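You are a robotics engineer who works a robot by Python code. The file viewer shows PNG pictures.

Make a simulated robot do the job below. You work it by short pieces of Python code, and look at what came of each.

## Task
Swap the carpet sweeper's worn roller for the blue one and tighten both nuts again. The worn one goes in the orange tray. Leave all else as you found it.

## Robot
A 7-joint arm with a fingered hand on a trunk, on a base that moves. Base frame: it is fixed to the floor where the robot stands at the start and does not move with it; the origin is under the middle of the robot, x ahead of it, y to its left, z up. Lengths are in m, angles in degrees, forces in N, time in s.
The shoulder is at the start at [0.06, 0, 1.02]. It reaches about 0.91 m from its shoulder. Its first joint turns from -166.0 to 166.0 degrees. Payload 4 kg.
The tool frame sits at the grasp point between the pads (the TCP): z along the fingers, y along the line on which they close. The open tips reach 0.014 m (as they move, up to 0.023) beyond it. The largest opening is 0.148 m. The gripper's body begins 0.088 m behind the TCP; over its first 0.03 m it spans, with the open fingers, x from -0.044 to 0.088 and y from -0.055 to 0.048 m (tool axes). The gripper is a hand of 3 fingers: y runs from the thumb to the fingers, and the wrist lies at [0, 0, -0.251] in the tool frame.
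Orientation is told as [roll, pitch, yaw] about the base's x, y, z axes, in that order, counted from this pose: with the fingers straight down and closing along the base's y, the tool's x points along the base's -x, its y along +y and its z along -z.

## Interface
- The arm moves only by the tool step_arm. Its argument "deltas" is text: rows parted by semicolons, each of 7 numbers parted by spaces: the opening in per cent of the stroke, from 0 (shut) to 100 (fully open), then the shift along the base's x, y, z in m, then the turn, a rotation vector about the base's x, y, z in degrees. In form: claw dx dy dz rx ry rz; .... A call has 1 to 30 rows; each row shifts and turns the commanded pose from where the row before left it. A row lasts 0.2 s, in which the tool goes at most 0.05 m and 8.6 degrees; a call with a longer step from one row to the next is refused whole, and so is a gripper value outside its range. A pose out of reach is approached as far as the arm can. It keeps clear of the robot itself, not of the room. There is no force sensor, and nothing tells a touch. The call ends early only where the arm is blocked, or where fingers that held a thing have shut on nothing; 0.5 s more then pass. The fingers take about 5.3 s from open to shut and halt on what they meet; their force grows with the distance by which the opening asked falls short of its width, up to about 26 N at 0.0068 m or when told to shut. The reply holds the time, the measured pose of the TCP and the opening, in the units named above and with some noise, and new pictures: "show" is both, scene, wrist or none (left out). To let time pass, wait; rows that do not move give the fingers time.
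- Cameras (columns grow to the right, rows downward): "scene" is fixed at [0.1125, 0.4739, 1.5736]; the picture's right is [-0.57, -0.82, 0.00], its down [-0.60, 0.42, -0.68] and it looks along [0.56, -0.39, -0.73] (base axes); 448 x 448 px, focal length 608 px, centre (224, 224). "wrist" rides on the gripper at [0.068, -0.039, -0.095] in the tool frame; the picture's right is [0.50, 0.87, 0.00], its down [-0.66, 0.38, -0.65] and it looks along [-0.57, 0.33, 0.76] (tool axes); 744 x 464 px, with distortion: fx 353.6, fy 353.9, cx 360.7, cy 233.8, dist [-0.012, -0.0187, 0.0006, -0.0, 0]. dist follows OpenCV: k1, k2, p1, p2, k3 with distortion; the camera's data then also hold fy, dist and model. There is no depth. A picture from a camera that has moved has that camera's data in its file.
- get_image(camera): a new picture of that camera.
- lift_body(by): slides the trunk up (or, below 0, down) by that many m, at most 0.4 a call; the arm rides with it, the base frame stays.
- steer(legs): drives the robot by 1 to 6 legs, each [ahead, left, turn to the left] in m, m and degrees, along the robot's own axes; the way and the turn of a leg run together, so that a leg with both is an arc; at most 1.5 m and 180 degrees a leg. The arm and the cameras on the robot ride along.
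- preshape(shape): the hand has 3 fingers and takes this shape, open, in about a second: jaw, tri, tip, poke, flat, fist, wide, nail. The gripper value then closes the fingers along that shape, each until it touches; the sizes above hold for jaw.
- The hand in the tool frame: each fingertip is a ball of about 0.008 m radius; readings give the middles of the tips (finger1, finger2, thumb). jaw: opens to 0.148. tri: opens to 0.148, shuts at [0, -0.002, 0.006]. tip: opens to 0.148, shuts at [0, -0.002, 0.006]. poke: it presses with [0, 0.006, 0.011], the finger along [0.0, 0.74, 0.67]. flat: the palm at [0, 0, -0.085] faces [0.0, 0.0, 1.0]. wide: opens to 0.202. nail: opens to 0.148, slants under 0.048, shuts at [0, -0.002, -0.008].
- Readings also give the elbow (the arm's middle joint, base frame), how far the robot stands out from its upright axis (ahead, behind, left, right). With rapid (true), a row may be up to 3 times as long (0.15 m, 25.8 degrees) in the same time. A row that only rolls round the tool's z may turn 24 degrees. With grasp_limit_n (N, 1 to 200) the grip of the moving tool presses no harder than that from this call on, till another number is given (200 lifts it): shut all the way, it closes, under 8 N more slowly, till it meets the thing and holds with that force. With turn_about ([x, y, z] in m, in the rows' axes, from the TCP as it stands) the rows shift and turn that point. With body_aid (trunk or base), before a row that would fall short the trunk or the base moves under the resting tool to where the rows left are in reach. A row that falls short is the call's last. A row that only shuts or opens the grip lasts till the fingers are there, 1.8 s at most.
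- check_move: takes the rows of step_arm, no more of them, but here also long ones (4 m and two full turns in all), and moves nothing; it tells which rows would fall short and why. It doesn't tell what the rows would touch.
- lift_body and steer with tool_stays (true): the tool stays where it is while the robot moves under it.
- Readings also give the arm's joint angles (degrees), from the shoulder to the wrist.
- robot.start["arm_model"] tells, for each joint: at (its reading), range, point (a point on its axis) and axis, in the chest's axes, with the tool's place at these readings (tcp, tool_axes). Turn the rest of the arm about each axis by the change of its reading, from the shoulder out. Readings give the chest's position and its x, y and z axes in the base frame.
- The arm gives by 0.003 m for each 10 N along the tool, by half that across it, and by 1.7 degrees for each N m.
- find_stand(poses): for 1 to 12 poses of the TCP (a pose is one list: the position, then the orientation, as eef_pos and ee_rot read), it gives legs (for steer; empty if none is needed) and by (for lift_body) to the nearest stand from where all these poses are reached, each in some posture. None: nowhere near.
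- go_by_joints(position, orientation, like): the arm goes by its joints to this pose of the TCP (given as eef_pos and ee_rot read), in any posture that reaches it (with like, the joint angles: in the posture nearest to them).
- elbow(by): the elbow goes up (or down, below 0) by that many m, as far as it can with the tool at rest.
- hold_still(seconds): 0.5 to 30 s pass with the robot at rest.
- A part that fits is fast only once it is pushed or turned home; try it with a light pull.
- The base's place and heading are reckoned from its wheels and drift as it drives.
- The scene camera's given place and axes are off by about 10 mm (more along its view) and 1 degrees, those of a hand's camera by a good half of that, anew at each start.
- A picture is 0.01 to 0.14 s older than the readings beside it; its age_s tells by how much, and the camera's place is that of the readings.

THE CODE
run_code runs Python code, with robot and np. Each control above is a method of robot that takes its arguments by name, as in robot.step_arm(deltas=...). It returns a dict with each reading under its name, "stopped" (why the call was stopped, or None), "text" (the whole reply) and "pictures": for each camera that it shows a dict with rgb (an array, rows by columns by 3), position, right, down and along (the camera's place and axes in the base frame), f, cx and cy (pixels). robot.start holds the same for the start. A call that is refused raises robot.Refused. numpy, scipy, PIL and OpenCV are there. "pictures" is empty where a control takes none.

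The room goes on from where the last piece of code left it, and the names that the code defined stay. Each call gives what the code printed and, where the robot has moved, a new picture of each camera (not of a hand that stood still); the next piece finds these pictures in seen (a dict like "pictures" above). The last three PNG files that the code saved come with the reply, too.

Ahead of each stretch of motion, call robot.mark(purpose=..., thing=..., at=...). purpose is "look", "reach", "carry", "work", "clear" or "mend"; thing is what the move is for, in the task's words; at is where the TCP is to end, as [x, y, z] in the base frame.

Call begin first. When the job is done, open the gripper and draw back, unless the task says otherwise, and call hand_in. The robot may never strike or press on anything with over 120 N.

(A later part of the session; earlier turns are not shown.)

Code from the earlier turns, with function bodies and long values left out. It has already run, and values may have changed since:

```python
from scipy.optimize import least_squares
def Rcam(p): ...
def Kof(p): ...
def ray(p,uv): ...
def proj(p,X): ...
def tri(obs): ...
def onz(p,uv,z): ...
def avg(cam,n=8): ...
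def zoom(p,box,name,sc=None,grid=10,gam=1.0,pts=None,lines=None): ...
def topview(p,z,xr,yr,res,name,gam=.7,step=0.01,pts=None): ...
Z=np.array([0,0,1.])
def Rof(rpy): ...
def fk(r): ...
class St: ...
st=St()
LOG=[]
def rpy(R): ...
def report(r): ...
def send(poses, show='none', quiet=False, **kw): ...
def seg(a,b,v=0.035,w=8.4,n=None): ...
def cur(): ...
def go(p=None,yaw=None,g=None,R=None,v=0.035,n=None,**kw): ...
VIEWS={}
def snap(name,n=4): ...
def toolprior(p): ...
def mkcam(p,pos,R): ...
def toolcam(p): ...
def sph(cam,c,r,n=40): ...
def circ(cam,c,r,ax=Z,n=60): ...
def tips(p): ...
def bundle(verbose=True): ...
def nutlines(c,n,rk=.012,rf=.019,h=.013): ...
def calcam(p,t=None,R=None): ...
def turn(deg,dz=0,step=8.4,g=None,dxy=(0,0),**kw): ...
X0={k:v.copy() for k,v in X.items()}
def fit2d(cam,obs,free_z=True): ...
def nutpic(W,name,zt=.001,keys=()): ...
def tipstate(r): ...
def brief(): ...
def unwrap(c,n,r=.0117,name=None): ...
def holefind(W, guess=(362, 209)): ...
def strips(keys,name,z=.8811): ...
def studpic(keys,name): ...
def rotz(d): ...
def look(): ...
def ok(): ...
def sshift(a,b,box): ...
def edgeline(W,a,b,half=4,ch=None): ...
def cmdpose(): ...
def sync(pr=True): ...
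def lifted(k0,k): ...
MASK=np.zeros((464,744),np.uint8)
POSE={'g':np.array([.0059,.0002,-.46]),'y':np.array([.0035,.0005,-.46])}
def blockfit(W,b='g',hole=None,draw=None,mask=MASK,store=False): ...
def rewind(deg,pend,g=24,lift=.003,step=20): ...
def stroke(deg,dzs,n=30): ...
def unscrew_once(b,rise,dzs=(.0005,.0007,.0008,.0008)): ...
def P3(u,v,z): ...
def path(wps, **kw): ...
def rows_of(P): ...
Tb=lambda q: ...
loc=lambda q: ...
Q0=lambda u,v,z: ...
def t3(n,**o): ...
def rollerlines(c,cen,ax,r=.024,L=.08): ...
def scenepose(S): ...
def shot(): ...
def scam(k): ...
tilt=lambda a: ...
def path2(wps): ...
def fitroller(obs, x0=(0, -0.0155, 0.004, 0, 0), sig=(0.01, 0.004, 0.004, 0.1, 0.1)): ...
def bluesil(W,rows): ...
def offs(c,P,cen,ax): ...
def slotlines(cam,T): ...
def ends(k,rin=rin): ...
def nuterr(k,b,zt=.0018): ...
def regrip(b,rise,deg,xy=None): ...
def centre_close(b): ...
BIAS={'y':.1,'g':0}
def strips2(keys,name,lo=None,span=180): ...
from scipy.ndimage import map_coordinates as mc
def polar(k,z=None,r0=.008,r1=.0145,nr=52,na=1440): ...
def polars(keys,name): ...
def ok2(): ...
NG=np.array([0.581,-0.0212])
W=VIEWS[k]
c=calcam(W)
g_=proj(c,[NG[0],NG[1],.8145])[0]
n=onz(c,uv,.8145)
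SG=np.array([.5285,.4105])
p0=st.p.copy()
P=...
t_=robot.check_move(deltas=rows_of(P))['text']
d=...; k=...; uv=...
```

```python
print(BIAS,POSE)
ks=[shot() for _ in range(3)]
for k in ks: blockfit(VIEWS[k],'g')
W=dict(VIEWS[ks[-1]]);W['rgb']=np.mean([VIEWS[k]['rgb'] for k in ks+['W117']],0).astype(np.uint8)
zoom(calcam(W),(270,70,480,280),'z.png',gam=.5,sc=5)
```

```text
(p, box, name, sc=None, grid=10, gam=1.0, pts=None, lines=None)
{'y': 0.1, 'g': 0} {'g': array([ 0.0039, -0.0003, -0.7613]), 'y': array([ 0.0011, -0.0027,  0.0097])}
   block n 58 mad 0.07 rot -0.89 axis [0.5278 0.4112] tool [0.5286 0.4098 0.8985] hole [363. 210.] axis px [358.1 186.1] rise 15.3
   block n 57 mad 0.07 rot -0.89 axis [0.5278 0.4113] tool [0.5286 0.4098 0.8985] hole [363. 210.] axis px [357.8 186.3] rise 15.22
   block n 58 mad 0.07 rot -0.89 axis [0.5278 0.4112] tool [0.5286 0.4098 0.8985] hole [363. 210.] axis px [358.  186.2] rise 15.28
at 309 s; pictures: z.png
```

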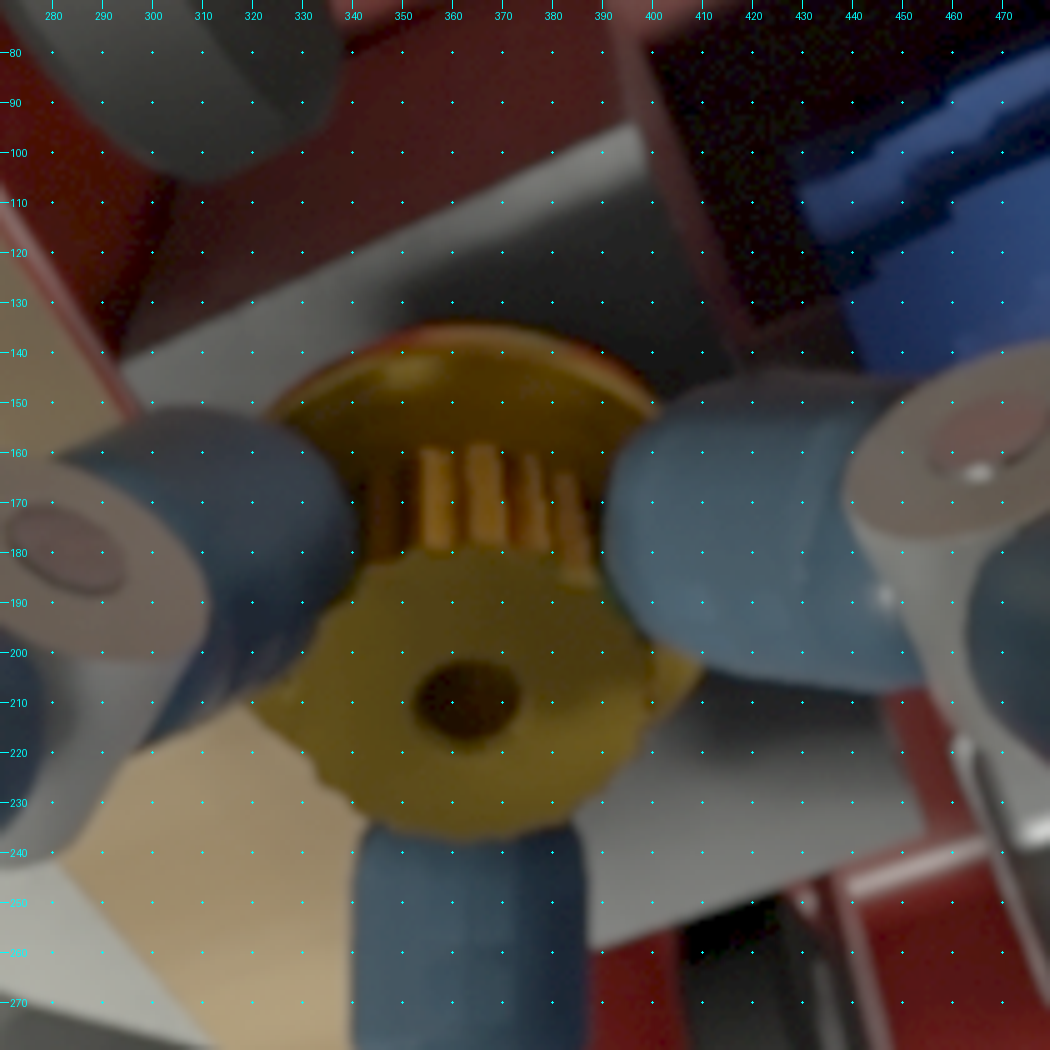

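```python
c=calcam(W);x=POSE['g'];n0=X0['nutG'];T=lambda q:rotz(x[2])@(q-n0)+n0+[x[0],x[1],0]
for s in('_fi','_fo','_ni','_no'):print(s,proj(c,T(X0['g'+s]))[0].round(1),T(X0['g'+s]))
print(onz(c,[397,93.5],.8652),onz(c,[455,236.5],.8652))
# how the other nut went on
for i,(p,R,g,r) in enumerate(LOG):
    if len(LOG)-60<i<len(LOG)-36:print(i,p.round(4),round(rpy(R)[2]),g,np.array(r['eef_pos']).round(4),np.round(r['ee_rot'],1))
print(st.r['ee_rot'],rpy(calcam(W)['tool'][1]))
```

```text
_fi [394.9  94. ] [0.5526 0.3939 0.8652]
_fo [290.4 144.2] [0.541  0.4348 0.8652]
_ni [454.5 236.8] [0.4835 0.3743 0.8652]
_no [371.8 265.5] [0.4716 0.4147 0.8652]
[0.5527 0.3932 0.8652] [0.4837 0.374  0.8652]
74 [0.553  0.3029 0.8632] -75 0 [0.5549 0.3048 0.8617] [  0.1   0.  -73.9]
75 [0.5555 0.3042 0.8757] -75 0 [0.5556 0.3038 0.8751] [  0.1   0.1 -73.8]
76 [0.5555 0.3042 0.9257] -75 0 [0.5559 0.3051 0.9252] [  0.1  -0.2 -74.1]
77 [0.8148 0.3808 0.8995] -75 0 [0.8158 0.3803 0.8986] [ 21.8  -0.5 -74.3]
78 [0.8151 0.3861 0.853 ] -74 0 [0.814  0.387  0.8534] [ 22.   -1.4 -73. ]
79 [0.8151 0.3861 0.85  ] -74 0 [0.8128 0.3866 0.8541] [ 22.1  -1.4 -73. ]
80 [0.8151 0.3861 0.85  ] -74 56 [0.8119 0.3843 0.8539] [ 21.1  -1.4 -73.1]
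81 [0.7036 0.3484 0.9173] -74 58 [0.7022 0.3479 0.9167] [  0.2  -0.2 -73.3]
82 [0.7059 0.3492 0.846 ] -74 55 [0.7061 0.3503 0.8457] [  0.1  -0.2 -73.3]
83 [0.7042 0.348  0.846 ] -74 39 [0.7056 0.3484 0.8459] [  0.2  -0.2 -73.4]
84 [0.7056 0.3484 0.8665] -74 39 [0.7052 0.3485 0.8656] [  0.1  -0.3 -73.3]
85 [0.5523 0.3022 0.892 ] -75 39 [0.5524 0.3028 0.8901] [ -0.1   0.1 -73.8]
86 [0.5528 0.302  0.8771] -75 39 [0.5532 0.302  0.8769] [ -0.1   0.  -74.4]
87 [0.5525 0.303  0.8616] -75 39 [0.5532 0.3035 0.862 ] [ -0.1   0.  -74.4]
88 [0.5525 0.303  0.8599] -75 39 [0.5533 0.3027 0.8611] [ -0.1   0.  -74.4]
89 [0.5525 0.303  0.8599] -75 50 [0.5531 0.3025 0.8608] [ -0.1   0.  -74.4]
90 [0.5687 0.0495 0.8378] 20 26 [0.5683 0.0494 0.8347] [ 0.1  0.  20.9]
91 [0.5692 0.0492 0.8163] 20 22 [0.5685 0.0499 0.8165] [ 0.1  0.  20.8]
92 [0.5692 0.0492 0.8163] 20 0 [0.5692 0.051  0.8176] [ 0.2 -0.1 20.9]
93 [0.5885 0.1957 0.9   ] 106 0 [0.5903 0.1974 0.8989] [ -0.1  -0.1 106.8]
94 [0.588  0.1937 0.8978] 106 0 [0.5894 0.1955 0.897 ] [ -0.1  -0.1 106.8]
95 [0.5881 0.1939 0.8923] 106 0 [0.5886 0.1948 0.8907] [ -0.1  -0.1 106.8]
96 [0.5891 0.1942 0.8873] 106 0 [0.5896 0.1952 0.888 ] [  0.   -0.1 106.8]
[0.0, -0.1, 139.6] [  0.0102  -0.0961 139.5223]
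at 309 s; pictures: none, as the robot has not moved
```

```python
go(st.p+[-.0009,.0014,-.0015],n=1,quiet=True);brief();sync()
k,uv=look();d=nuterr(k,'g')
def avgzoom(k,name='z.png'):
    ks=[k]+[shot() for _ in range(3)]
    W=dict(VIEWS[ks[-1]]);W['rgb']=np.mean([VIEWS[k]['rgb'] for k in ks],0).astype(np.uint8)
    c=calcam(W);x=POSE['g'];n0=X0['nutG'];T=lambda q:rotz(x[2])@(q-n0)+n0+[x[0],x[1],0]
    pts=[proj(c,T(X0['g'+s]))[0] for s in('_fi','_ni')];print(np.round(pts,1))
    zoom(c,(270,70,480,280),name,gam=.5,sc=5,pts=pts);return W
W=avgzoom(k)
```

```text
yaw 138 (139.5) z 0.8985 err [-0.9  0.   0.3] w 0.0198 rad [20.4 19.4 17.4] ang [-1. -3. -1.] z [6.  7.  5.7] j3,j7 90.9 -147.7
   W121 hole [363. 210.]
   block n 62 mad 0.05 rot -1.09 axis [0.5276 0.4123] tool [0.5269 0.4124 0.8984] hole [363. 210.] axis px [361.5 182.2] rise 17.92
   to stud [0.48 0.4  0.  ] nut bottom z 0.8806
[[398.9  89.2]
 [457.4 234.4]]
at 309 s; pictures: scene, wrist, z.png
```

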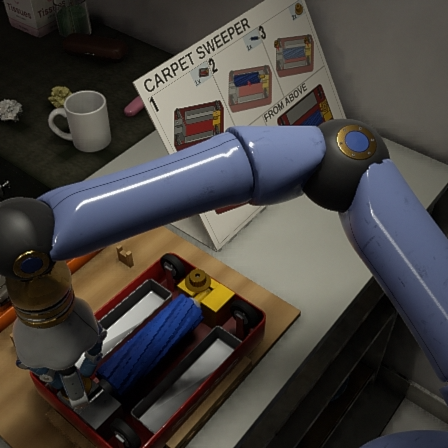

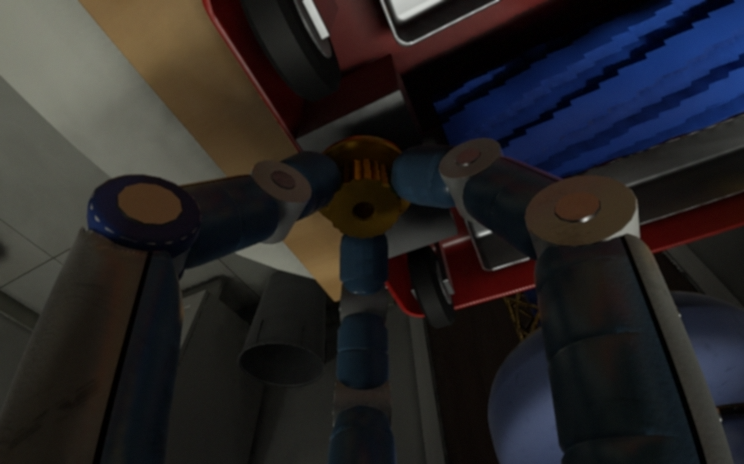

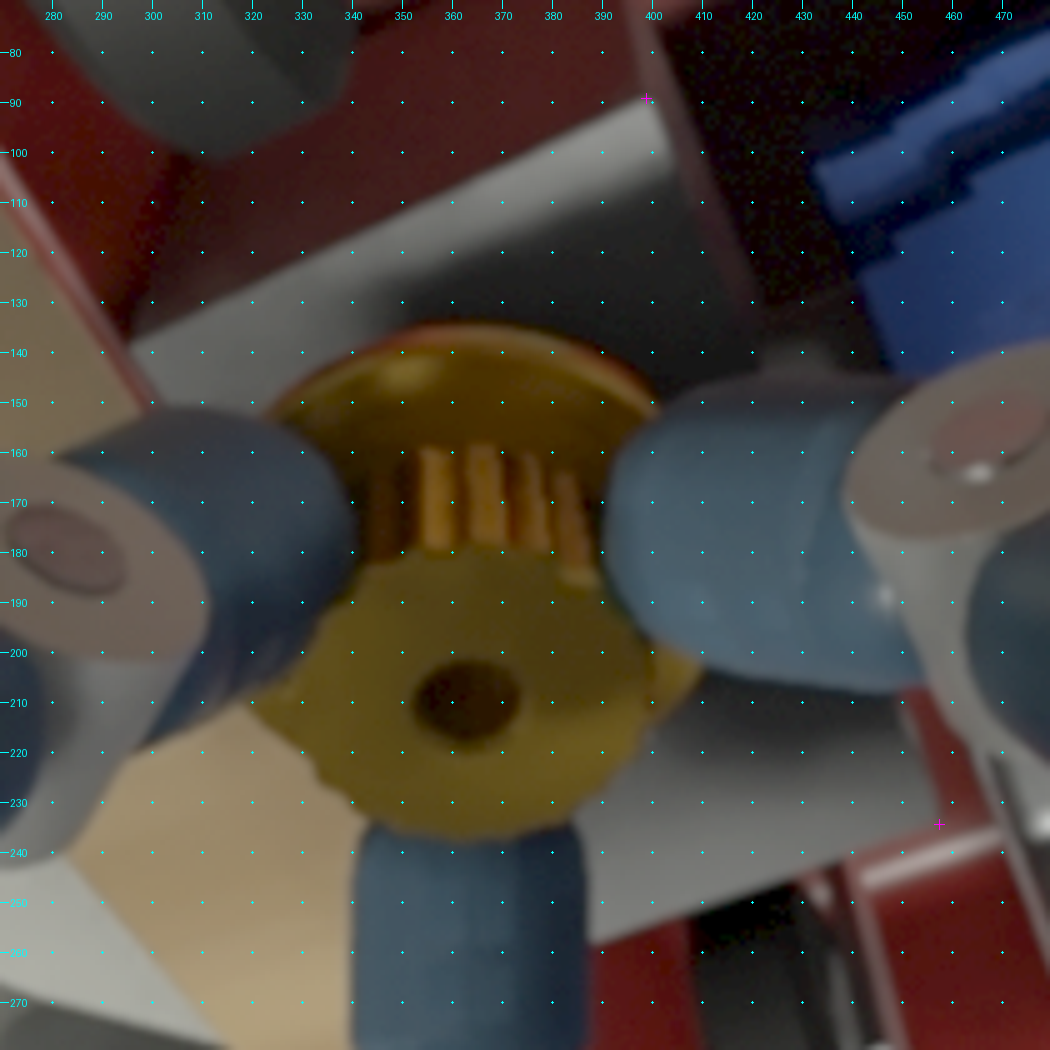

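```python
go(st.p+[.0003,.0001,-.006],n=2,quiet=True);brief();sync()
k,uv=look();d=nuterr(k,'g')
if np.linalg.norm(uv-[363,210])<2.1 and np.linalg.norm(d)<.0015:
    go([st.p[0]+.6*d[0],st.p[1]+.6*d[1],.8873],n=2,quiet=True);brief();sync()
    k,uv=look();d=nuterr(k,'g')
W=avgzoom(k)
```

```text
yaw 138 (139.5) z 0.8925 err [-0.3  0.2  2.7] w 0.0199 rad [20.4 19.4 17.4] ang [-1. -3. -1.] z [6.  7.  5.7] j3,j7 90.6 -147.7
   W125 hole [363. 210.]
   block n 59 mad 0.15 rot -1.25 axis [0.5274 0.4118] tool [0.5271 0.4126 0.895 ] hole [363. 210.] axis px [363.7 188.2] rise 13.49
   to stud [ 0.04 -0.28  0.  ] nut bottom z 0.8772
yaw 138 (139.4) z 0.8873 err [-0.   1.1  6.9] w 0.0201 rad [20.4 19.3 17.4] ang [-1. -4. -1.] z [6.  6.1 5.7] j3,j7 90.4 -147.6
   sync [0.1 0.4 0. ]
   W126 hole [362.5 211. ]
   block n 63 mad 0.21 rot -1.52 axis [0.5289 0.4104] tool [0.5278 0.413  0.8943] hole [362.5 211. ] axis px [368.5 186.9] rise 14.93
   to stud [ 1.14 -2.33  0.  ] nut bottom z 0.8765
[[408.   91.6]
 [464.3 240.2]]
at 311 s; pictures: scene, wrist, z.png
```

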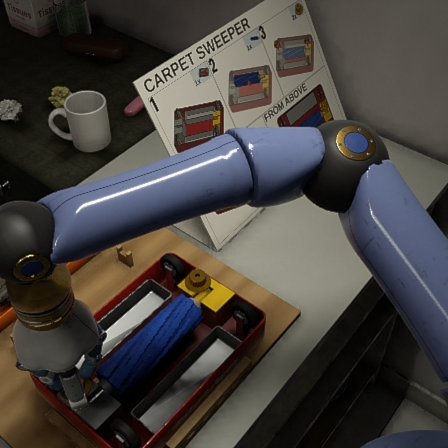

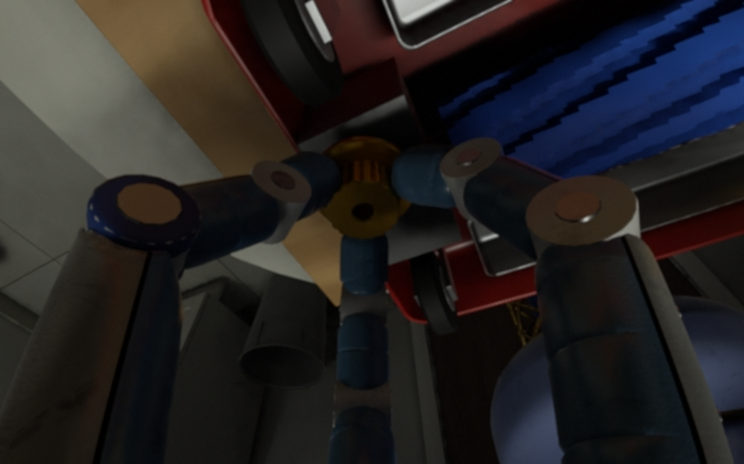

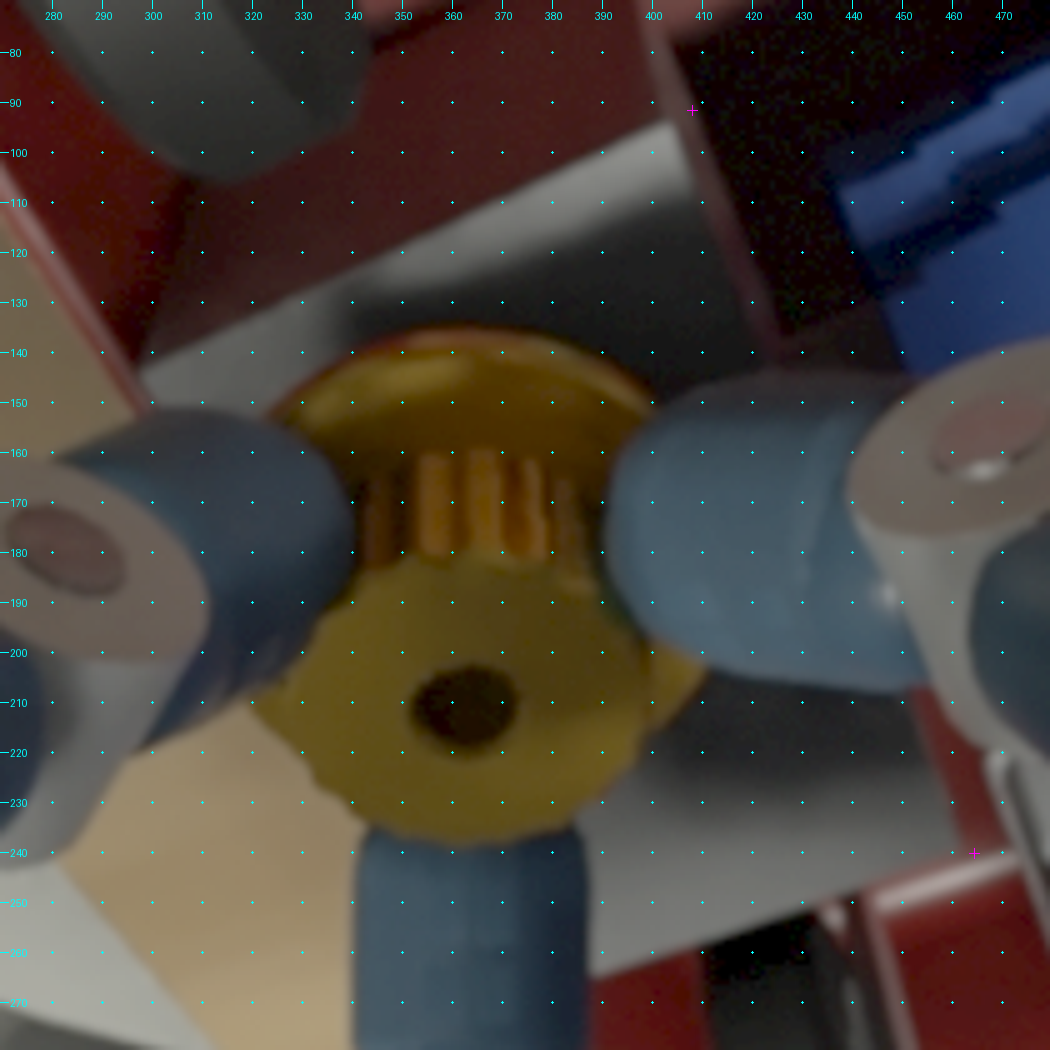

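```python
def bfit2(W,draw=None,x0=None,pr=True):
    c=calcam(W);n0=X0['nutG'];x=(POSE['g'] if x0 is None else np.array(x0,float)).copy();b='g'
    I=W['rgb'].astype(float)
    ed=[('g_fi','g_fo'),('g_ni','g_fi'),('g_no','g_ni')]
    cen=np.mean([X0[b+s] for s in('_fi','_fo','_ni','_no')],0)
    for it,half in enumerate((8,4,3)):
        T=lambda q,x=x:rotz(x[2])@(q-n0)+n0+[x[0],x[1],0]
        D=[];ss=np.arange(-half,half+.01,.1)
        for a,e in ed:
            A,B=T(X0[a]),T(X0[e]);L=np.linalg.norm(B-A);d3=(B-A)/L;o3=np.cross(d3,Z);o3*=np.sign(o3@(A-T(cen)))
            for t in np.arange(.0015,L-.0012,.0007):
                q,q2,q3=proj(c,[A+d3*t,A+d3*(t+.001),A+d3*t+o3*.001]);d=(q2-q)/np.linalg.norm(q2-q);nn=np.array([-d[1],d[0]]);nn*=np.sign(nn@(q3-q))
                if not(8<q[0]<735 and 8<q[1]<455):continue
                if L>.06:
                    if 135<q[1]<214 or q[0]>466:continue
                elif MASK[int(q[1]),int(q[0])]:continue
                p_=np.mean([mc(I[...,1]+I[...,2],(q+d*e_+np.outer(ss,nn))[:,::-1].T,order=1) for e_ in(-1,0,1)],0)/2;gr=-np.gradient(p_)
                if gr.max()<.4:continue
                w=np.maximum(gr-.5*gr.max(),0);uv=q+nn*(w@ss)/w.sum();D.append((a,e,onz(c,uv,.8652),uv))
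        def rs(x):
            T=lambda q:rotz(x[2])@(q-n0)+n0+[x[0],x[1],0];TT={k:T(X0[k]) for k in X0 if k[:2]=='g_'}
            return [np.cross(q-TT[a],(TT[e]-TT[a])/np.linalg.norm(TT[e]-TT[a]))[2]*1000 for a,e,q,_ in D]
        s=least_squares(rs,x,x_scale=[.001,.001,1],loss='soft_l1',f_scale=.3);x=s.x
    ax=n0+[x[0],x[1],0];uv=holefind(W);t=c['tool'][0];nn_=onz(c,uv,t[2]-.0018)
    if pr:print('n',[sum(d[0]==e[0] for d in D) for e in ed],'mad',np.median(np.abs(s.fun)).round(2),'rot',x[2].round(2),'axis',ax[:2],'tool',t,'yaw',W['r']['ee_rot'][2],'hole',uv,'to stud',((ax-nn_)[:2]*1000).round(2))
    if draw:zoom(c,(260,60,500,300),draw,gam=.6,sc=4,pts=[d[3] for d in D],lines=nutlines(c,np.r_[ax[:2],t[2]-.0018],.011,.018))
    return ax,x,t
def avgv(ks):
    W=dict(VIEWS[ks[0]]);W['rgb']=np.mean([VIEWS[k]['rgb'] for k in ks],0).round().astype(np.uint8);return W
x00=[.0039,-.0003,-.8]
for ks in(['W117','W118','W119','W120'],['W121','W122','W123','W124'],['W125'],['W126','W127','W128','W129']):
    print(ks[0],end=' ');bfit2(avgv(ks),x0=x00,draw='bf.png')
for k,V in VIEWS.items():
    if k[0]=='W' and 'r' in V and abs(V['r']['eef_pos'][1]-.41)<.01 and 125<V['r']['ee_rot'][2]<160 and V['r']['eef_pos'][2]<.93 and int(k[1:])<100:
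        print(k,end=' ')
        try:bfit2(V,x0=x00 if int(k[1:])>4 else [0,0,0])
        except Exception as e:print(e)
```

```text
W117 n [46, 17, 40] mad 0.09 rot -0.6 axis [0.5279 0.4109] tool [0.5286 0.4098 0.8985] yaw 139.6 hole [363. 210.] to stud [-0.94  1.62]
W121 n [49, 22, 40] mad 0.1 rot -0.69 axis [0.5277 0.4119] tool [0.5269 0.4124 0.8984] yaw 139.5 hole [363. 210.] to stud [0.55 0.02]
W125 n [48, 20, 36] mad 0.16 rot -1.08 axis [0.5276 0.4111] tool [0.5271 0.4126 0.895 ] yaw 139.5 hole [363. 210.] to stud [ 0.25 -1.05]
W126 n [47, 18, 35] mad 0.24 rot -0.73 axis [0.5285 0.4116] tool [0.5278 0.413  0.8943] yaw 139.4 hole [362.5 211. ] to stud [ 0.79 -1.1 ]
W5 n [16, 47, 42] mad 0.11 rot 0.32 axis [0.5233 0.4117] tool [0.5244 0.4108 0.8842] yaw 140.2 hole [359.5 210. ] to stud [-1.47  0.28]
W6 n [17, 48, 41] mad 0.11 rot 0.29 axis [0.5239 0.4121] tool [0.5243 0.4108 0.8834] yaw 140.2 hole [358.  210.5] to stud [-0.61  0.26]
W15 n [15, 50, 36] mad 0.08 rot -0.34 axis [0.5295 0.4117] tool [0.5281 0.4126 0.8847] yaw 146.3 hole [365.5 204.5] to stud [-1.01  0.45]
W16 n [17, 51, 29] mad 0.07 rot -0.45 axis [0.5297 0.4113] tool [0.5308 0.4111 0.8841] yaw 149.8 hole [361. 212.] to stud [-0.64  0.04]
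W17 n [8, 51, 28] mad 0.04 rot -0.44 axis [0.5297 0.411 ] tool [0.5314 0.4103 0.8842] yaw 150.1 hole [360.  213.5] to stud [-0.56  0.21]
W20 n [12, 48, 41] mad 0.17 rot -0.31 axis [0.5287 0.4109] tool [0.5301 0.4104 0.8866] yaw 141.2 hole [361.  209.5] to stud [-1.9   0.36]
W21 n [12, 46, 42] mad 0.08 rot -0.25 axis [0.5278 0.4112] tool [0.5304 0.4112 0.8885] yaw 140.9 hole [362. 209.] to stud [-3.29  0.23]
W22 n [17, 50, 31] mad 0.07 rot -0.37 axis [0.53   0.4119] tool [0.5306 0.4108 0.885 ] yaw 147.3 hole [359. 211.] to stud [-0.54  0.21]
W23 n [6, 50, 31] mad 0.05 rot -0.41 axis [0.5302 0.4119] tool [0.531  0.4107 0.885 ] yaw 147.2 hole [358.5 212. ] to stud [-0.31  0.22]
W26 n [12, 45, 39] mad 0.17 rot -0.44 axis [0.5293 0.4108] tool [0.5308 0.4098 0.8881] yaw 141.5 hole [358.5 209.5] to stud [-2.09  0.16]
W27 n [3, 42, 40] mad 0.07 rot -0.41 axis [0.5258 0.411 ] tool [0.53   0.4105 0.8913] yaw 141.4 hole [358.5 208.5] to stud [-5.28 -0.35]
W28 n [14, 48, 30] mad 0.08 rot -0.46 axis [0.5298 0.4116] tool [0.5318 0.4097 0.8886] yaw 147.0 hole [356. 209.] to stud [-2.78  0.14]
W29 n [17, 49, 36] mad 0.11 rot -0.4 axis [0.53   0.4117] tool [0.5303 0.4107 0.8843] yaw 143.5 hole [359. 213.] to stud [0.48 0.09]
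W30 n [8, 49, 37] mad 0.11 rot -0.41 axis [0.5302 0.4116] tool [0.5298 0.4108 0.8851] yaw 143.6 hole [359.5 210. ] to stud [0.   0.16]
W32 n [22, 46, 40] mad 0.33 rot -0.33 axis [0.5298 0.4119] tool [0.5298 0.4118 0.8864] yaw 141.4 hole [361.5 210. ] to stud [-0.3   0.22]
W33 n [17, 44, 42] mad 0.09 rot -0.33 axis [0.5275 0.4098] tool [0.5303 0.4105 0.8895] yaw 141.4 hole [362.  209.5] to stud [-3.23 -0.41]
W34 n [24, 46, 41] mad 0.1 rot -0.39 axis [0.5288 0.4117] tool [0.5289 0.4117 0.8861] yaw 141.2 hole [362.  210.5] to stud [-0.11  0.08]
W35 n [22, 46, 41] mad 0.1 rot -0.35 axis [0.529  0.4115] tool [0.5294 0.4114 0.8866] yaw 141.3 hole [361.  210.5] to stud [-0.51 -0.05]
W36 n [27, 43, 41] mad 0.24 rot -0.41 axis [0.5298 0.4116] tool [0.5294 0.4118 0.8876] yaw 141.0 hole [363.5 209.5] to stud [0.07 0.51]
W37 n [33, 34, 42] mad 0.18 rot -0.49 axis [0.529  0.4117] tool [0.5288 0.4124 0.8914] yaw 140.8 hole [364. 209.] to stud [-0.36  0.25]
at 311 s; pictures: bf.png
```

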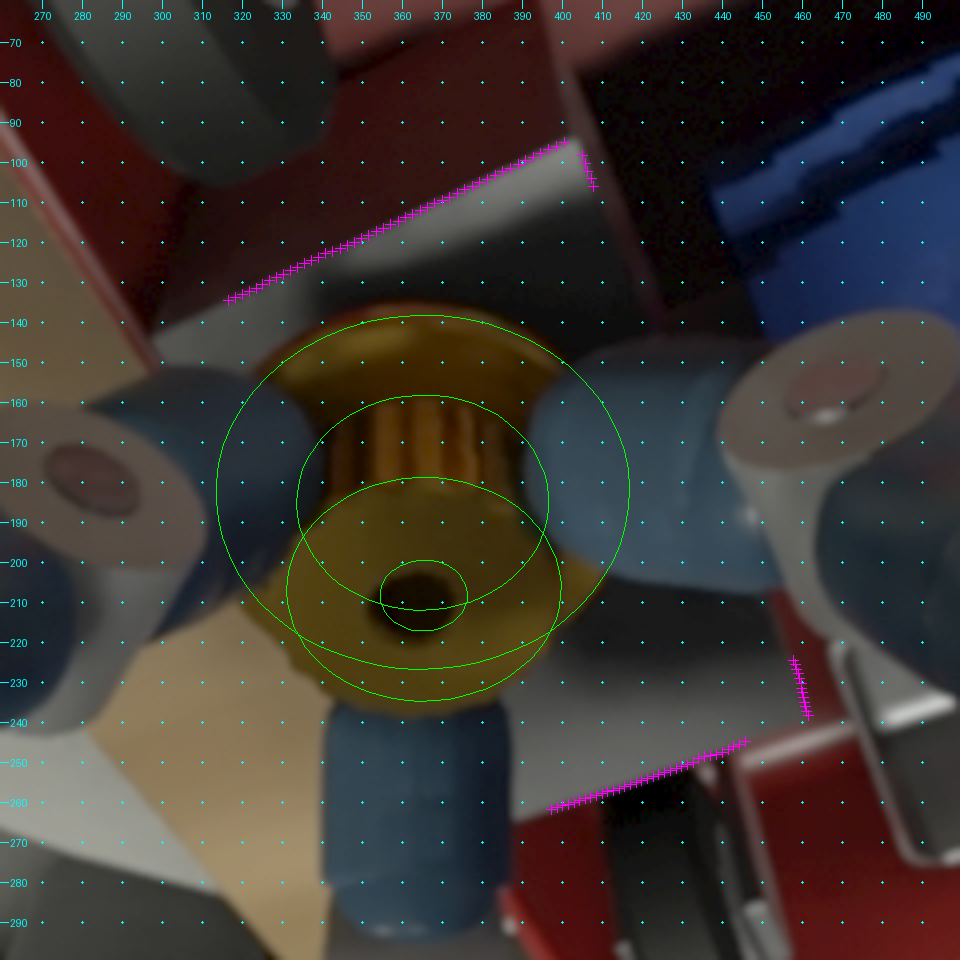

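```python
def gerr(n=3,zt=.0018):
    ks=[shot() for _ in range(n)];W=avgv(ks);print(ks[0],end=' ');ax,x,t=bfit2(W,x0=x00);c=calcam(W);uv=holefind(W)
    d=ax-onz(c,uv,t[2]-zt)-[-.0003,.00025,0];d[2]=0;print('   corr',(d*1000).round(2));return d,uv,t,W
robot.mark(purpose='mend',thing='nut',at=[float(st.p[0]+.0006),float(st.p[1]-.0013),0.8965])
pa=np.r_[st.p[:2],.8965];send([(0,pa,st.R),(0,pa+[.0006,-.0013,0],st.R)],quiet=True);brief();sync()
d,uv,t,W=gerr()
```

```text
yaw 138 (139.5) z 0.8965 err [ 0.5  2.5 -0.4] w 0.0199 rad [20.4 18.2 17.4] ang [-1. -2. -1.] z [6.  6.9 5.7] j3,j7 90.4 -147.9
   sync [-0.3 -0.2  0.3]
W130 n [42, 20, 39] mad 0.18 rot -0.68 axis [0.5284 0.412 ] tool [0.529  0.4133 0.8955] yaw 139.5 hole [363.  210.5] to stud [-0.55 -0.82]
   corr [-0.25 -1.07  0.  ]
at 312 s; pictures: scene, wrist
```

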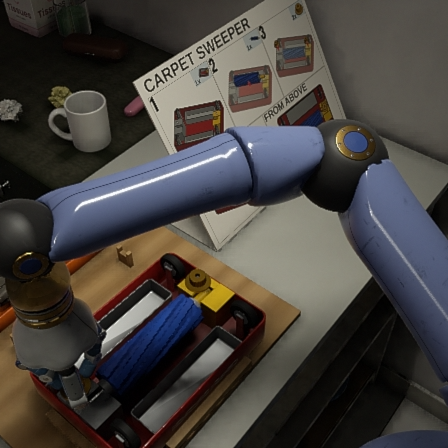

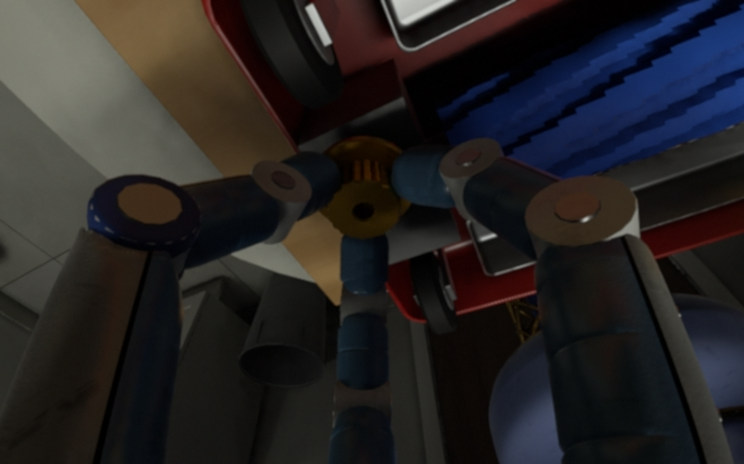

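```python
go(st.p+[0,-.0011,0],n=1,quiet=True);brief();sync()
d,uv,t,W=gerr()
```

```text
yaw 138 (139.5) z 0.8968 err [-0.1  2.  -0. ] w 0.0199 rad [20.4 18.2 17.4] ang [-1. -2. -1.] z [6.  6.9 5.7] j3,j7 90.5 -147.8
   sync [ 0.   0.  -0.3]
W133 n [46, 22, 41] mad 0.1 rot -0.58 axis [0.5282 0.412 ] tool [0.528  0.4114 0.8967] yaw 139.5 hole [363.  210.5] to stud [0.14 1.04]
   corr [0.44 0.79 0.  ]
at 312 s; pictures: scene, wrist
```

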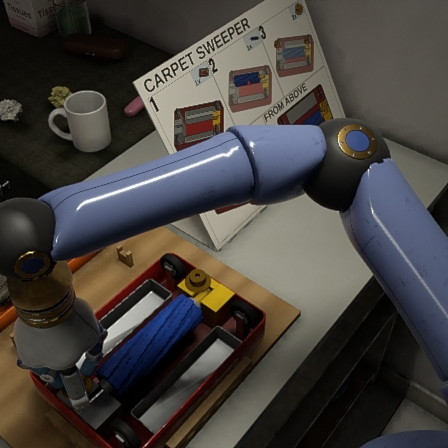

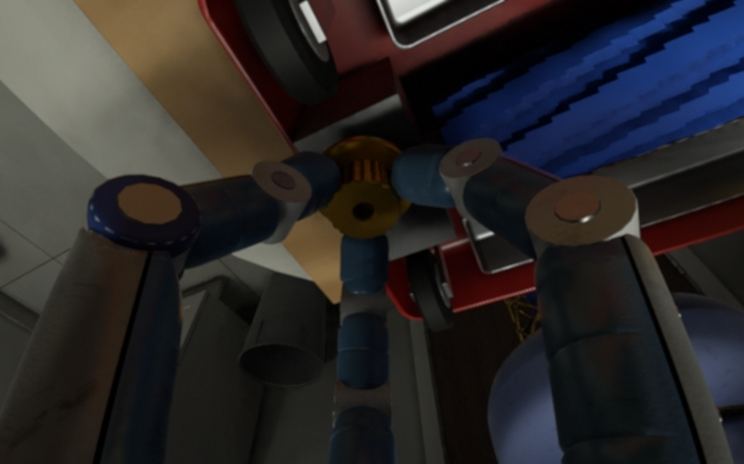

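```python
robot.mark(purpose='carry',thing='nut',at=[.5283,.4115,0.8873])
go(st.p+[.0002,.0002,-.003],n=2,quiet=True);brief();sync()
d,uv,t,W=gerr()
```

```text
yaw 138 (139.5) z 0.8935 err [-0.4  1.2 -0.2] w 0.0199 rad [20.4 18.2 17.4] ang [-1. -2. -1.] z [6.  6.9 5.7] j3,j7 90.2 -147.8
W136 n [44, 26, 42] mad 0.1 rot -1.0 axis [0.5279 0.4108] tool [0.5279 0.4107 0.893 ] yaw 139.5 hole [363. 211.] to stud [0.19 0.51]
   corr [0.49 0.26 0.  ]
at 313 s; pictures: scene, wrist
```

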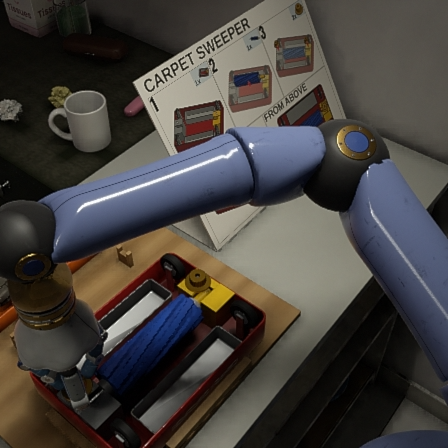

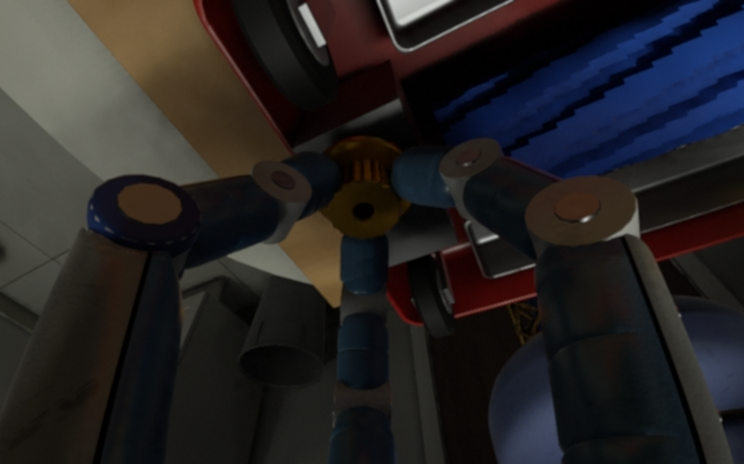

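```python
go(st.p+[.0003,.0003,-.003],n=1,quiet=True);brief()
if st.r['eef_pos'][2]-st.p[2]<.0018:
    go([st.p[0],st.p[1]+.0002,.8870],n=1,quiet=True);brief();sync()
d,uv,t,W=gerr()
POSE['g']=bfit2(W,x0=x00,pr=False)[1];blockfit(W,'g',draw='bf.png',store=True);
for i,(p,R,g,r) in enumerate(LOG):
    if 95<i<122:print(i,p.round(4),round(rpy(R)[2]),g,np.array(r['eef_pos']).round(4),np.round(r['ee_rot'],1))
```

```text
yaw 138 (139.5) z 0.8905 err [-0.1  1.1  0.1] w 0.0199 rad [20.4 18.2 17.4] ang [-1. -2. -1.] z [6.  6.9 5.7] j3,j7 90.0 -147.7
yaw 138 (139.5) z 0.8870 err [-0.2  1.3  0.8] w 0.0196 rad [20.4 19.2 17.4] ang [-1.  1. -1.] z [6.  6.2 5.7] j3,j7 90.3 -147.5
   sync [ 0.2 -0.5  0.1]
W139 n [24, 35, 44] mad 0.19 rot -0.26 axis [0.5277 0.4115] tool [0.5284 0.4117 0.8877] yaw 139.5 hole [361.5 210. ] to stud [-1.08 -0.15]
   corr [-0.78 -0.4   0.  ]
   block n 57 mad 0.08 rot -0.42 axis [0.5277 0.4117] tool [0.5284 0.4117 0.8877] hole [361.5 210. ] axis px [361.9 202.9] rise 3.97
96 [0.5891 0.1942 0.8873] 106 0 [0.5896 0.1952 0.888 ] [  0.   -0.1 106.8]
97 [0.5897 0.1953 0.8869] 46 0 [0.5895 0.1961 0.8871] [ 0.3  0.1 47. ]
98 [0.5897 0.1953 0.8859] 131 0 [0.5891 0.1951 0.8876] [ -0.1  -0.1 132.2]
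99 [0.5892 0.1953 0.8856] 131 24 [0.5893 0.196  0.8844] [ -0.3   0.  132.4]
100 [0.589  0.1957 0.8857] 111 24 [0.5885 0.1964 0.8869] [ -0.1   0.  112.3]
101 [0.589  0.1957 0.8857] 111 0 [0.5887 0.1964 0.8873] [ -0.2   0.1 112.1]
102 [0.589  0.1957 0.8848] 131 0 [0.5891 0.1962 0.8861] [  0.2   0.1 132.1]
103 [0.5891 0.1961 0.8844] 131 24 [0.5892 0.1962 0.8859] [  0.1  -0.1 132.3]
104 [0.5886 0.1959 0.8845] 111 24 [0.5897 0.1949 0.8839] [  0.   -0.2 112.1]
105 [0.5883 0.1954 0.884 ] 111 0 [0.5898 0.1957 0.8842] [  0.   -0.2 112. ]
106 [0.5887 0.1957 0.8835] 131 0 [0.5887 0.1954 0.8828] [ -0.3   0.1 131.8]
107 [0.5887 0.1957 0.8839] 131 24 [0.5876 0.1959 0.8828] [ -0.2   0.1 132.2]
108 [0.5891 0.1957 0.8836] 111 24 [0.5885 0.1957 0.8832] [ -0.2   0.  112.4]
109 [0.5891 0.1957 0.8836] 111 0 [0.5885 0.1963 0.8849] [  0.1   0.  112.6]
110 [0.5895 0.1958 0.8824] 131 0 [0.5896 0.1955 0.8843] [  0.2  -0.1 132. ]
111 [0.5896 0.1959 0.8829] 131 24 [0.5886 0.1979 0.8821] [  0.3  -0.1 132.3]
112 [0.589  0.1954 0.8825] 111 24 [0.5891 0.1957 0.8831] [ -0.1  -0.1 112.4]
113 [0.5888 0.1958 0.8828] 111 0 [0.5897 0.1969 0.8833] [  0.1  -0.2 112.3]
114 [0.5896 0.1958 0.8825] 36 0 [0.5897 0.196  0.884 ] [ 0.3 -0.2 37.4]
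115 [0.5896 0.1958 0.8824] 3 0 [0.5899 0.1964 0.8835] [ 0.3 -0.2  4.6]
116 [0.5896 0.1958 0.8824] -11 0 [0.5898 0.1963 0.8835] [ 0.2 -0.1 -8.9]
117 [0.5896 0.1958 0.8824] -23 0 [0.5889 0.1969 0.8825] [  0.3   0.2 -21.3]
118 [0.5896 0.1958 0.8824] -31 0 [0.5892 0.1972 0.8829] [ -0.1   0.2 -28.9]
119 [0.5896 0.1958 0.8824] -37 0 [0.5895 0.1971 0.8827] [  0.1   0.2 -35.1]
120 [0.5896 0.1958 0.8824] -45 0 [0.5896 0.1969 0.8825] [  0.1   0.2 -42.8]
121 [0.5896 0.1958 0.8824] -45 24 [0.5893 0.1973 0.8817] [  0.2   0.  -43.3]
at 314 s; pictures: scene, wrist, bf.png
```

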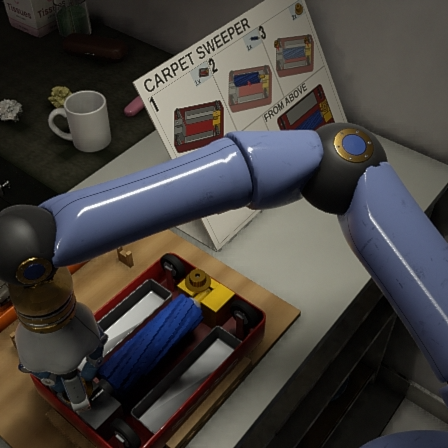

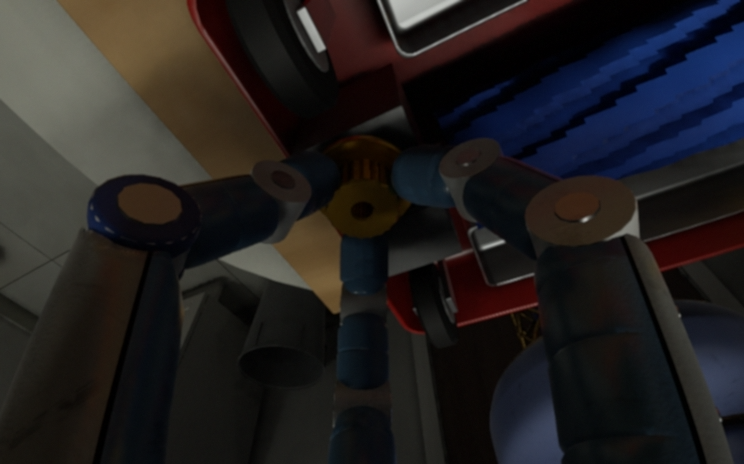

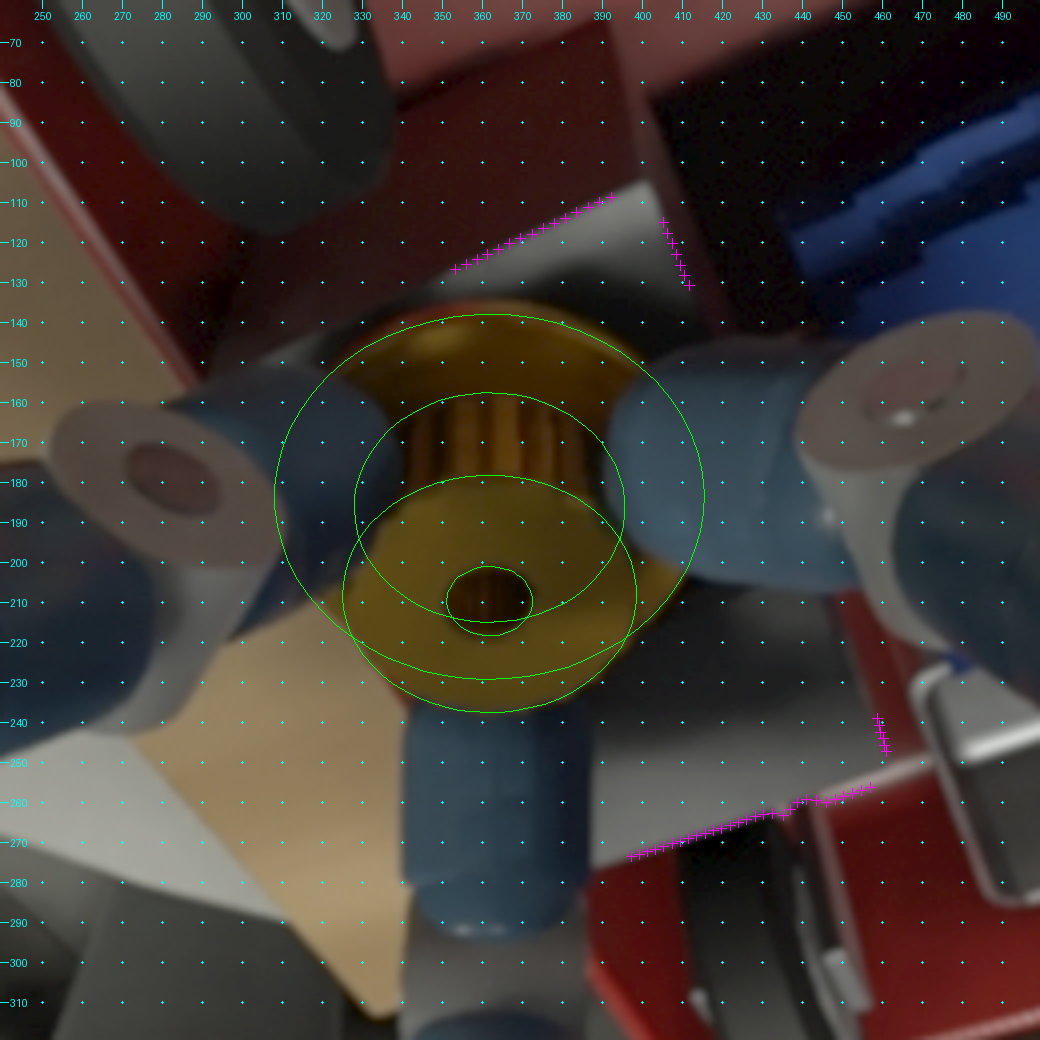

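```python
def stroke2(deg,ds,n=30):
    s=np.sign(deg);m=len(ds);at={int(round(i*(n-3)/max(m-1,1)))+(1 if i else 0):d for i,d in enumerate(ds)}
    stp=(abs(deg)-8*m)/(n-m);P=[];p=st.p.copy();a=0
    for i in range(n):
        if i in at:p=p+at[i];a+=8*s
        else:a+=stp*s
        P.append((st.g,p,rotz(a)@st.R))
    return send(P,quiet=True)
print(st.p)
robot.mark(purpose='work',thing='nut',at=[.528,.411,.8824])
dxy=np.r_[(np.array([.5281,.4109])-st.p[:2]),-.0003]
stroke2(-338,[dxy,Z*-.0004,Z*-.0003,Z*-.0003]);TOT=338
k,uv=look();print(ok());blockfit(VIEWS[k],'g',draw='bf.png')
```

```text
[0.5289 0.4098 0.8871]
   W142 hole [363.5 211. ]
yaw 160 (161.4) z 0.8858 err [0.6 1.5 1. ] w 0.0192 rad [20.6 19.  17.4] ang [-2. -5. -1.] z [6.7 6.1 5.7] j3,j7 33.7 161.6
True
   block n 39 mad 0.08 rot -1.28 axis [0.5282 0.4117] tool [0.5286 0.4126 0.8866] hole [363.5 211. ] axis px [363.8 204.6] rise 3.54
at 321 s; pictures: scene, wrist, bf.png
```

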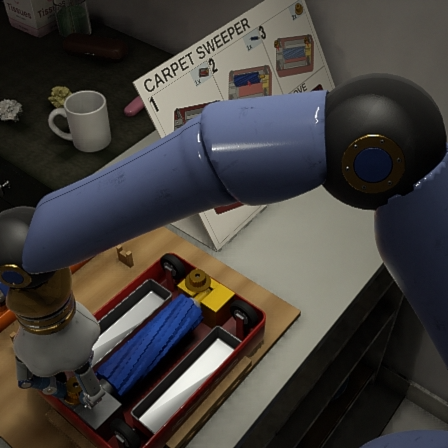

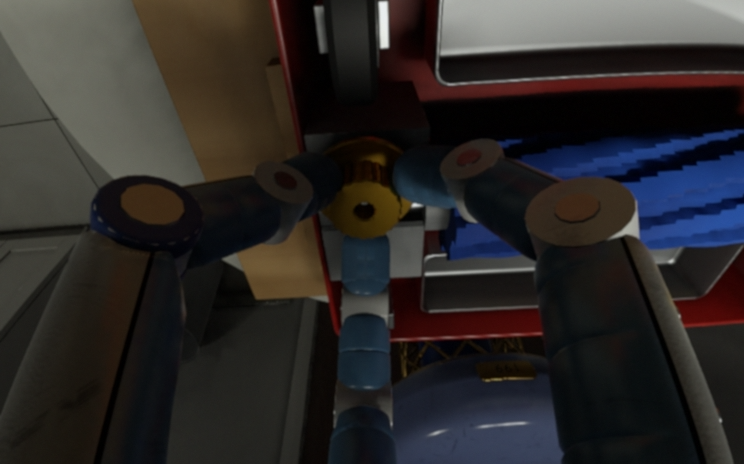

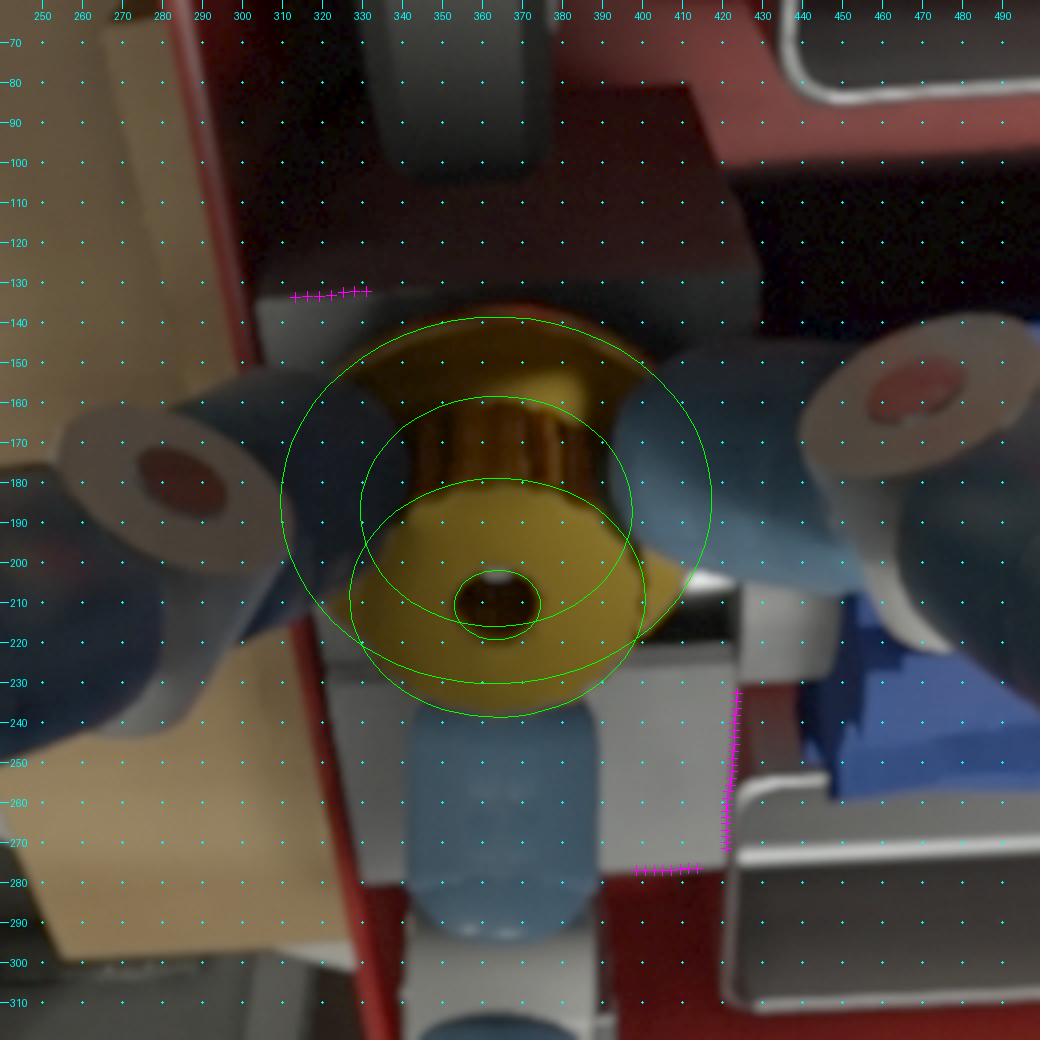

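```python
k=regrip('g',3.5,338,xy=[.5280,.4109])
k=centre_close('g')
stroke(-335,(-.0004,-.0003,-.0003));TOT+=335
k,uv=look();print(ok());ax,rise,t=blockfit(VIEWS[k],'g')
```

```text
yaw 138 (139.8) z 0.8854 err [ 1.   0.6 -0.1] w 0.0362 rad [26.8 26.8 26.3] ang [-1. -0.  0.] z [6.1 5.9 6.5] j3,j7 90.0 -147.8
   W143 hole [360.5 213. ]
   block n 56 mad 0.11 rot -0.75 axis [0.5284 0.4122] tool [0.5288 0.4119 0.8848] hole [360.5 213. ] axis px [360.9 207.3] rise 3.08
   block n 56 mad 0.1 rot -0.78 axis [0.5284 0.4122] tool [0.5288 0.4119 0.8848] hole [360.5 213. ] axis px [360.9 207.2] rise 3.09
   W144 hole [357. 210.]
yaw 138 (139.5) z 0.8854 err [ 0.2 -0.7  0.5] w 0.025 rad [19.  19.4 18.5] ang [-0.  4. -0.] z [5.8 5.7 5.5] j3,j7 90.0 -147.7
   W145 hole [357. 210.]
yaw 163 (164.1) z 0.8844 err [ 0.3 -1.2  0.2] w 0.0249 rad [19.6 19.3 18.5] ang [-7. -6. -0.] z [6.  5.5 5.5] j3,j7 36.2 160.0
True
   block n 33 mad 0.15 rot -1.05 axis [0.5283 0.4114] tool [0.5285 0.4096 0.8846] hole [357. 210.] axis px [356.  205.9] rise 2.23
at 334 s; pictures: scene, wrist
```

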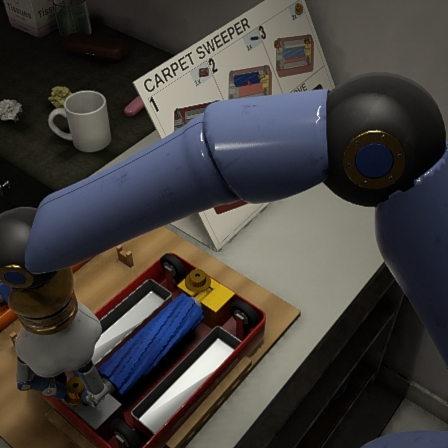

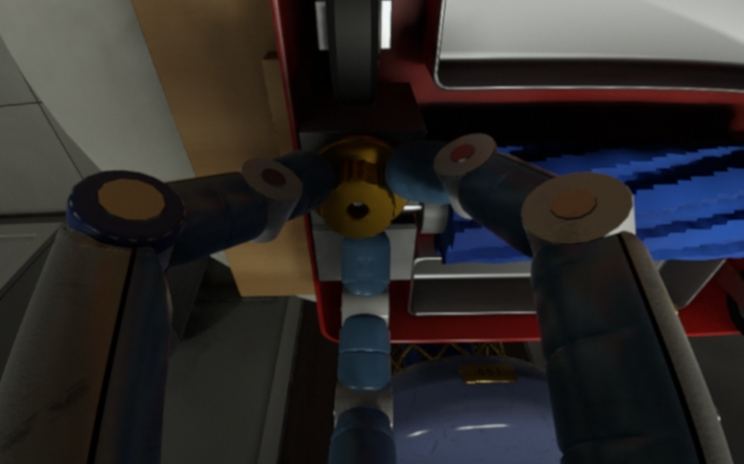

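```python
k=regrip('g',2.3,335,xy=[.5281,.4114])
k=centre_close('g')
stroke(-335,(-.0004,-.0003,-.0003));TOT+=335
k,uv=look();print(ok());ax,rise,t=blockfit(VIEWS[k],'g')
```

```text
yaw 138 (139.7) z 0.8842 err [ 0.8  0.5 -0.4] w 0.0367 rad [26.2 25.7 26.1] ang [ 3. -2. -0.] z [5.9 6.2 5.9] j3,j7 90.6 -147.3
   W146 hole [364. 213.]
   block n 57 mad 0.08 rot -0.9 axis [0.5283 0.4112] tool [0.5288 0.4119 0.8838] hole [364. 213.] axis px [363.9 209. ] rise 2.13
   block n 57 mad 0.08 rot -0.91 axis [0.5283 0.4112] tool [0.5288 0.4119 0.8838] hole [364. 213.] axis px [363.9 209. ] rise 2.13
   W147 hole [360. 211.]
yaw 138 (139.6) z 0.8842 err [0.5 0.  1. ] w 0.0228 rad [19.7 19.8 17.7] ang [ 1. -1.  1.] z [5.9 5.5 6.2] j3,j7 90.7 -147.1
   W148 hole [361.  211.5]
yaw 163 (164.4) z 0.8832 err [ 1.2 -0.1  0.9] w 0.0225 rad [19.9 19.8 17.5] ang [-4. -5.  0.] z [6.2 5.8 4.4] j3,j7 37.1 160.3
True
   block n 35 mad 0.06 rot -1.3 axis [0.5284 0.4108] tool [0.5288 0.4109 0.884 ] hole [361.  211.5] axis px [361.7 208.8] rise 1.45
at 347 s; pictures: scene, wrist
```

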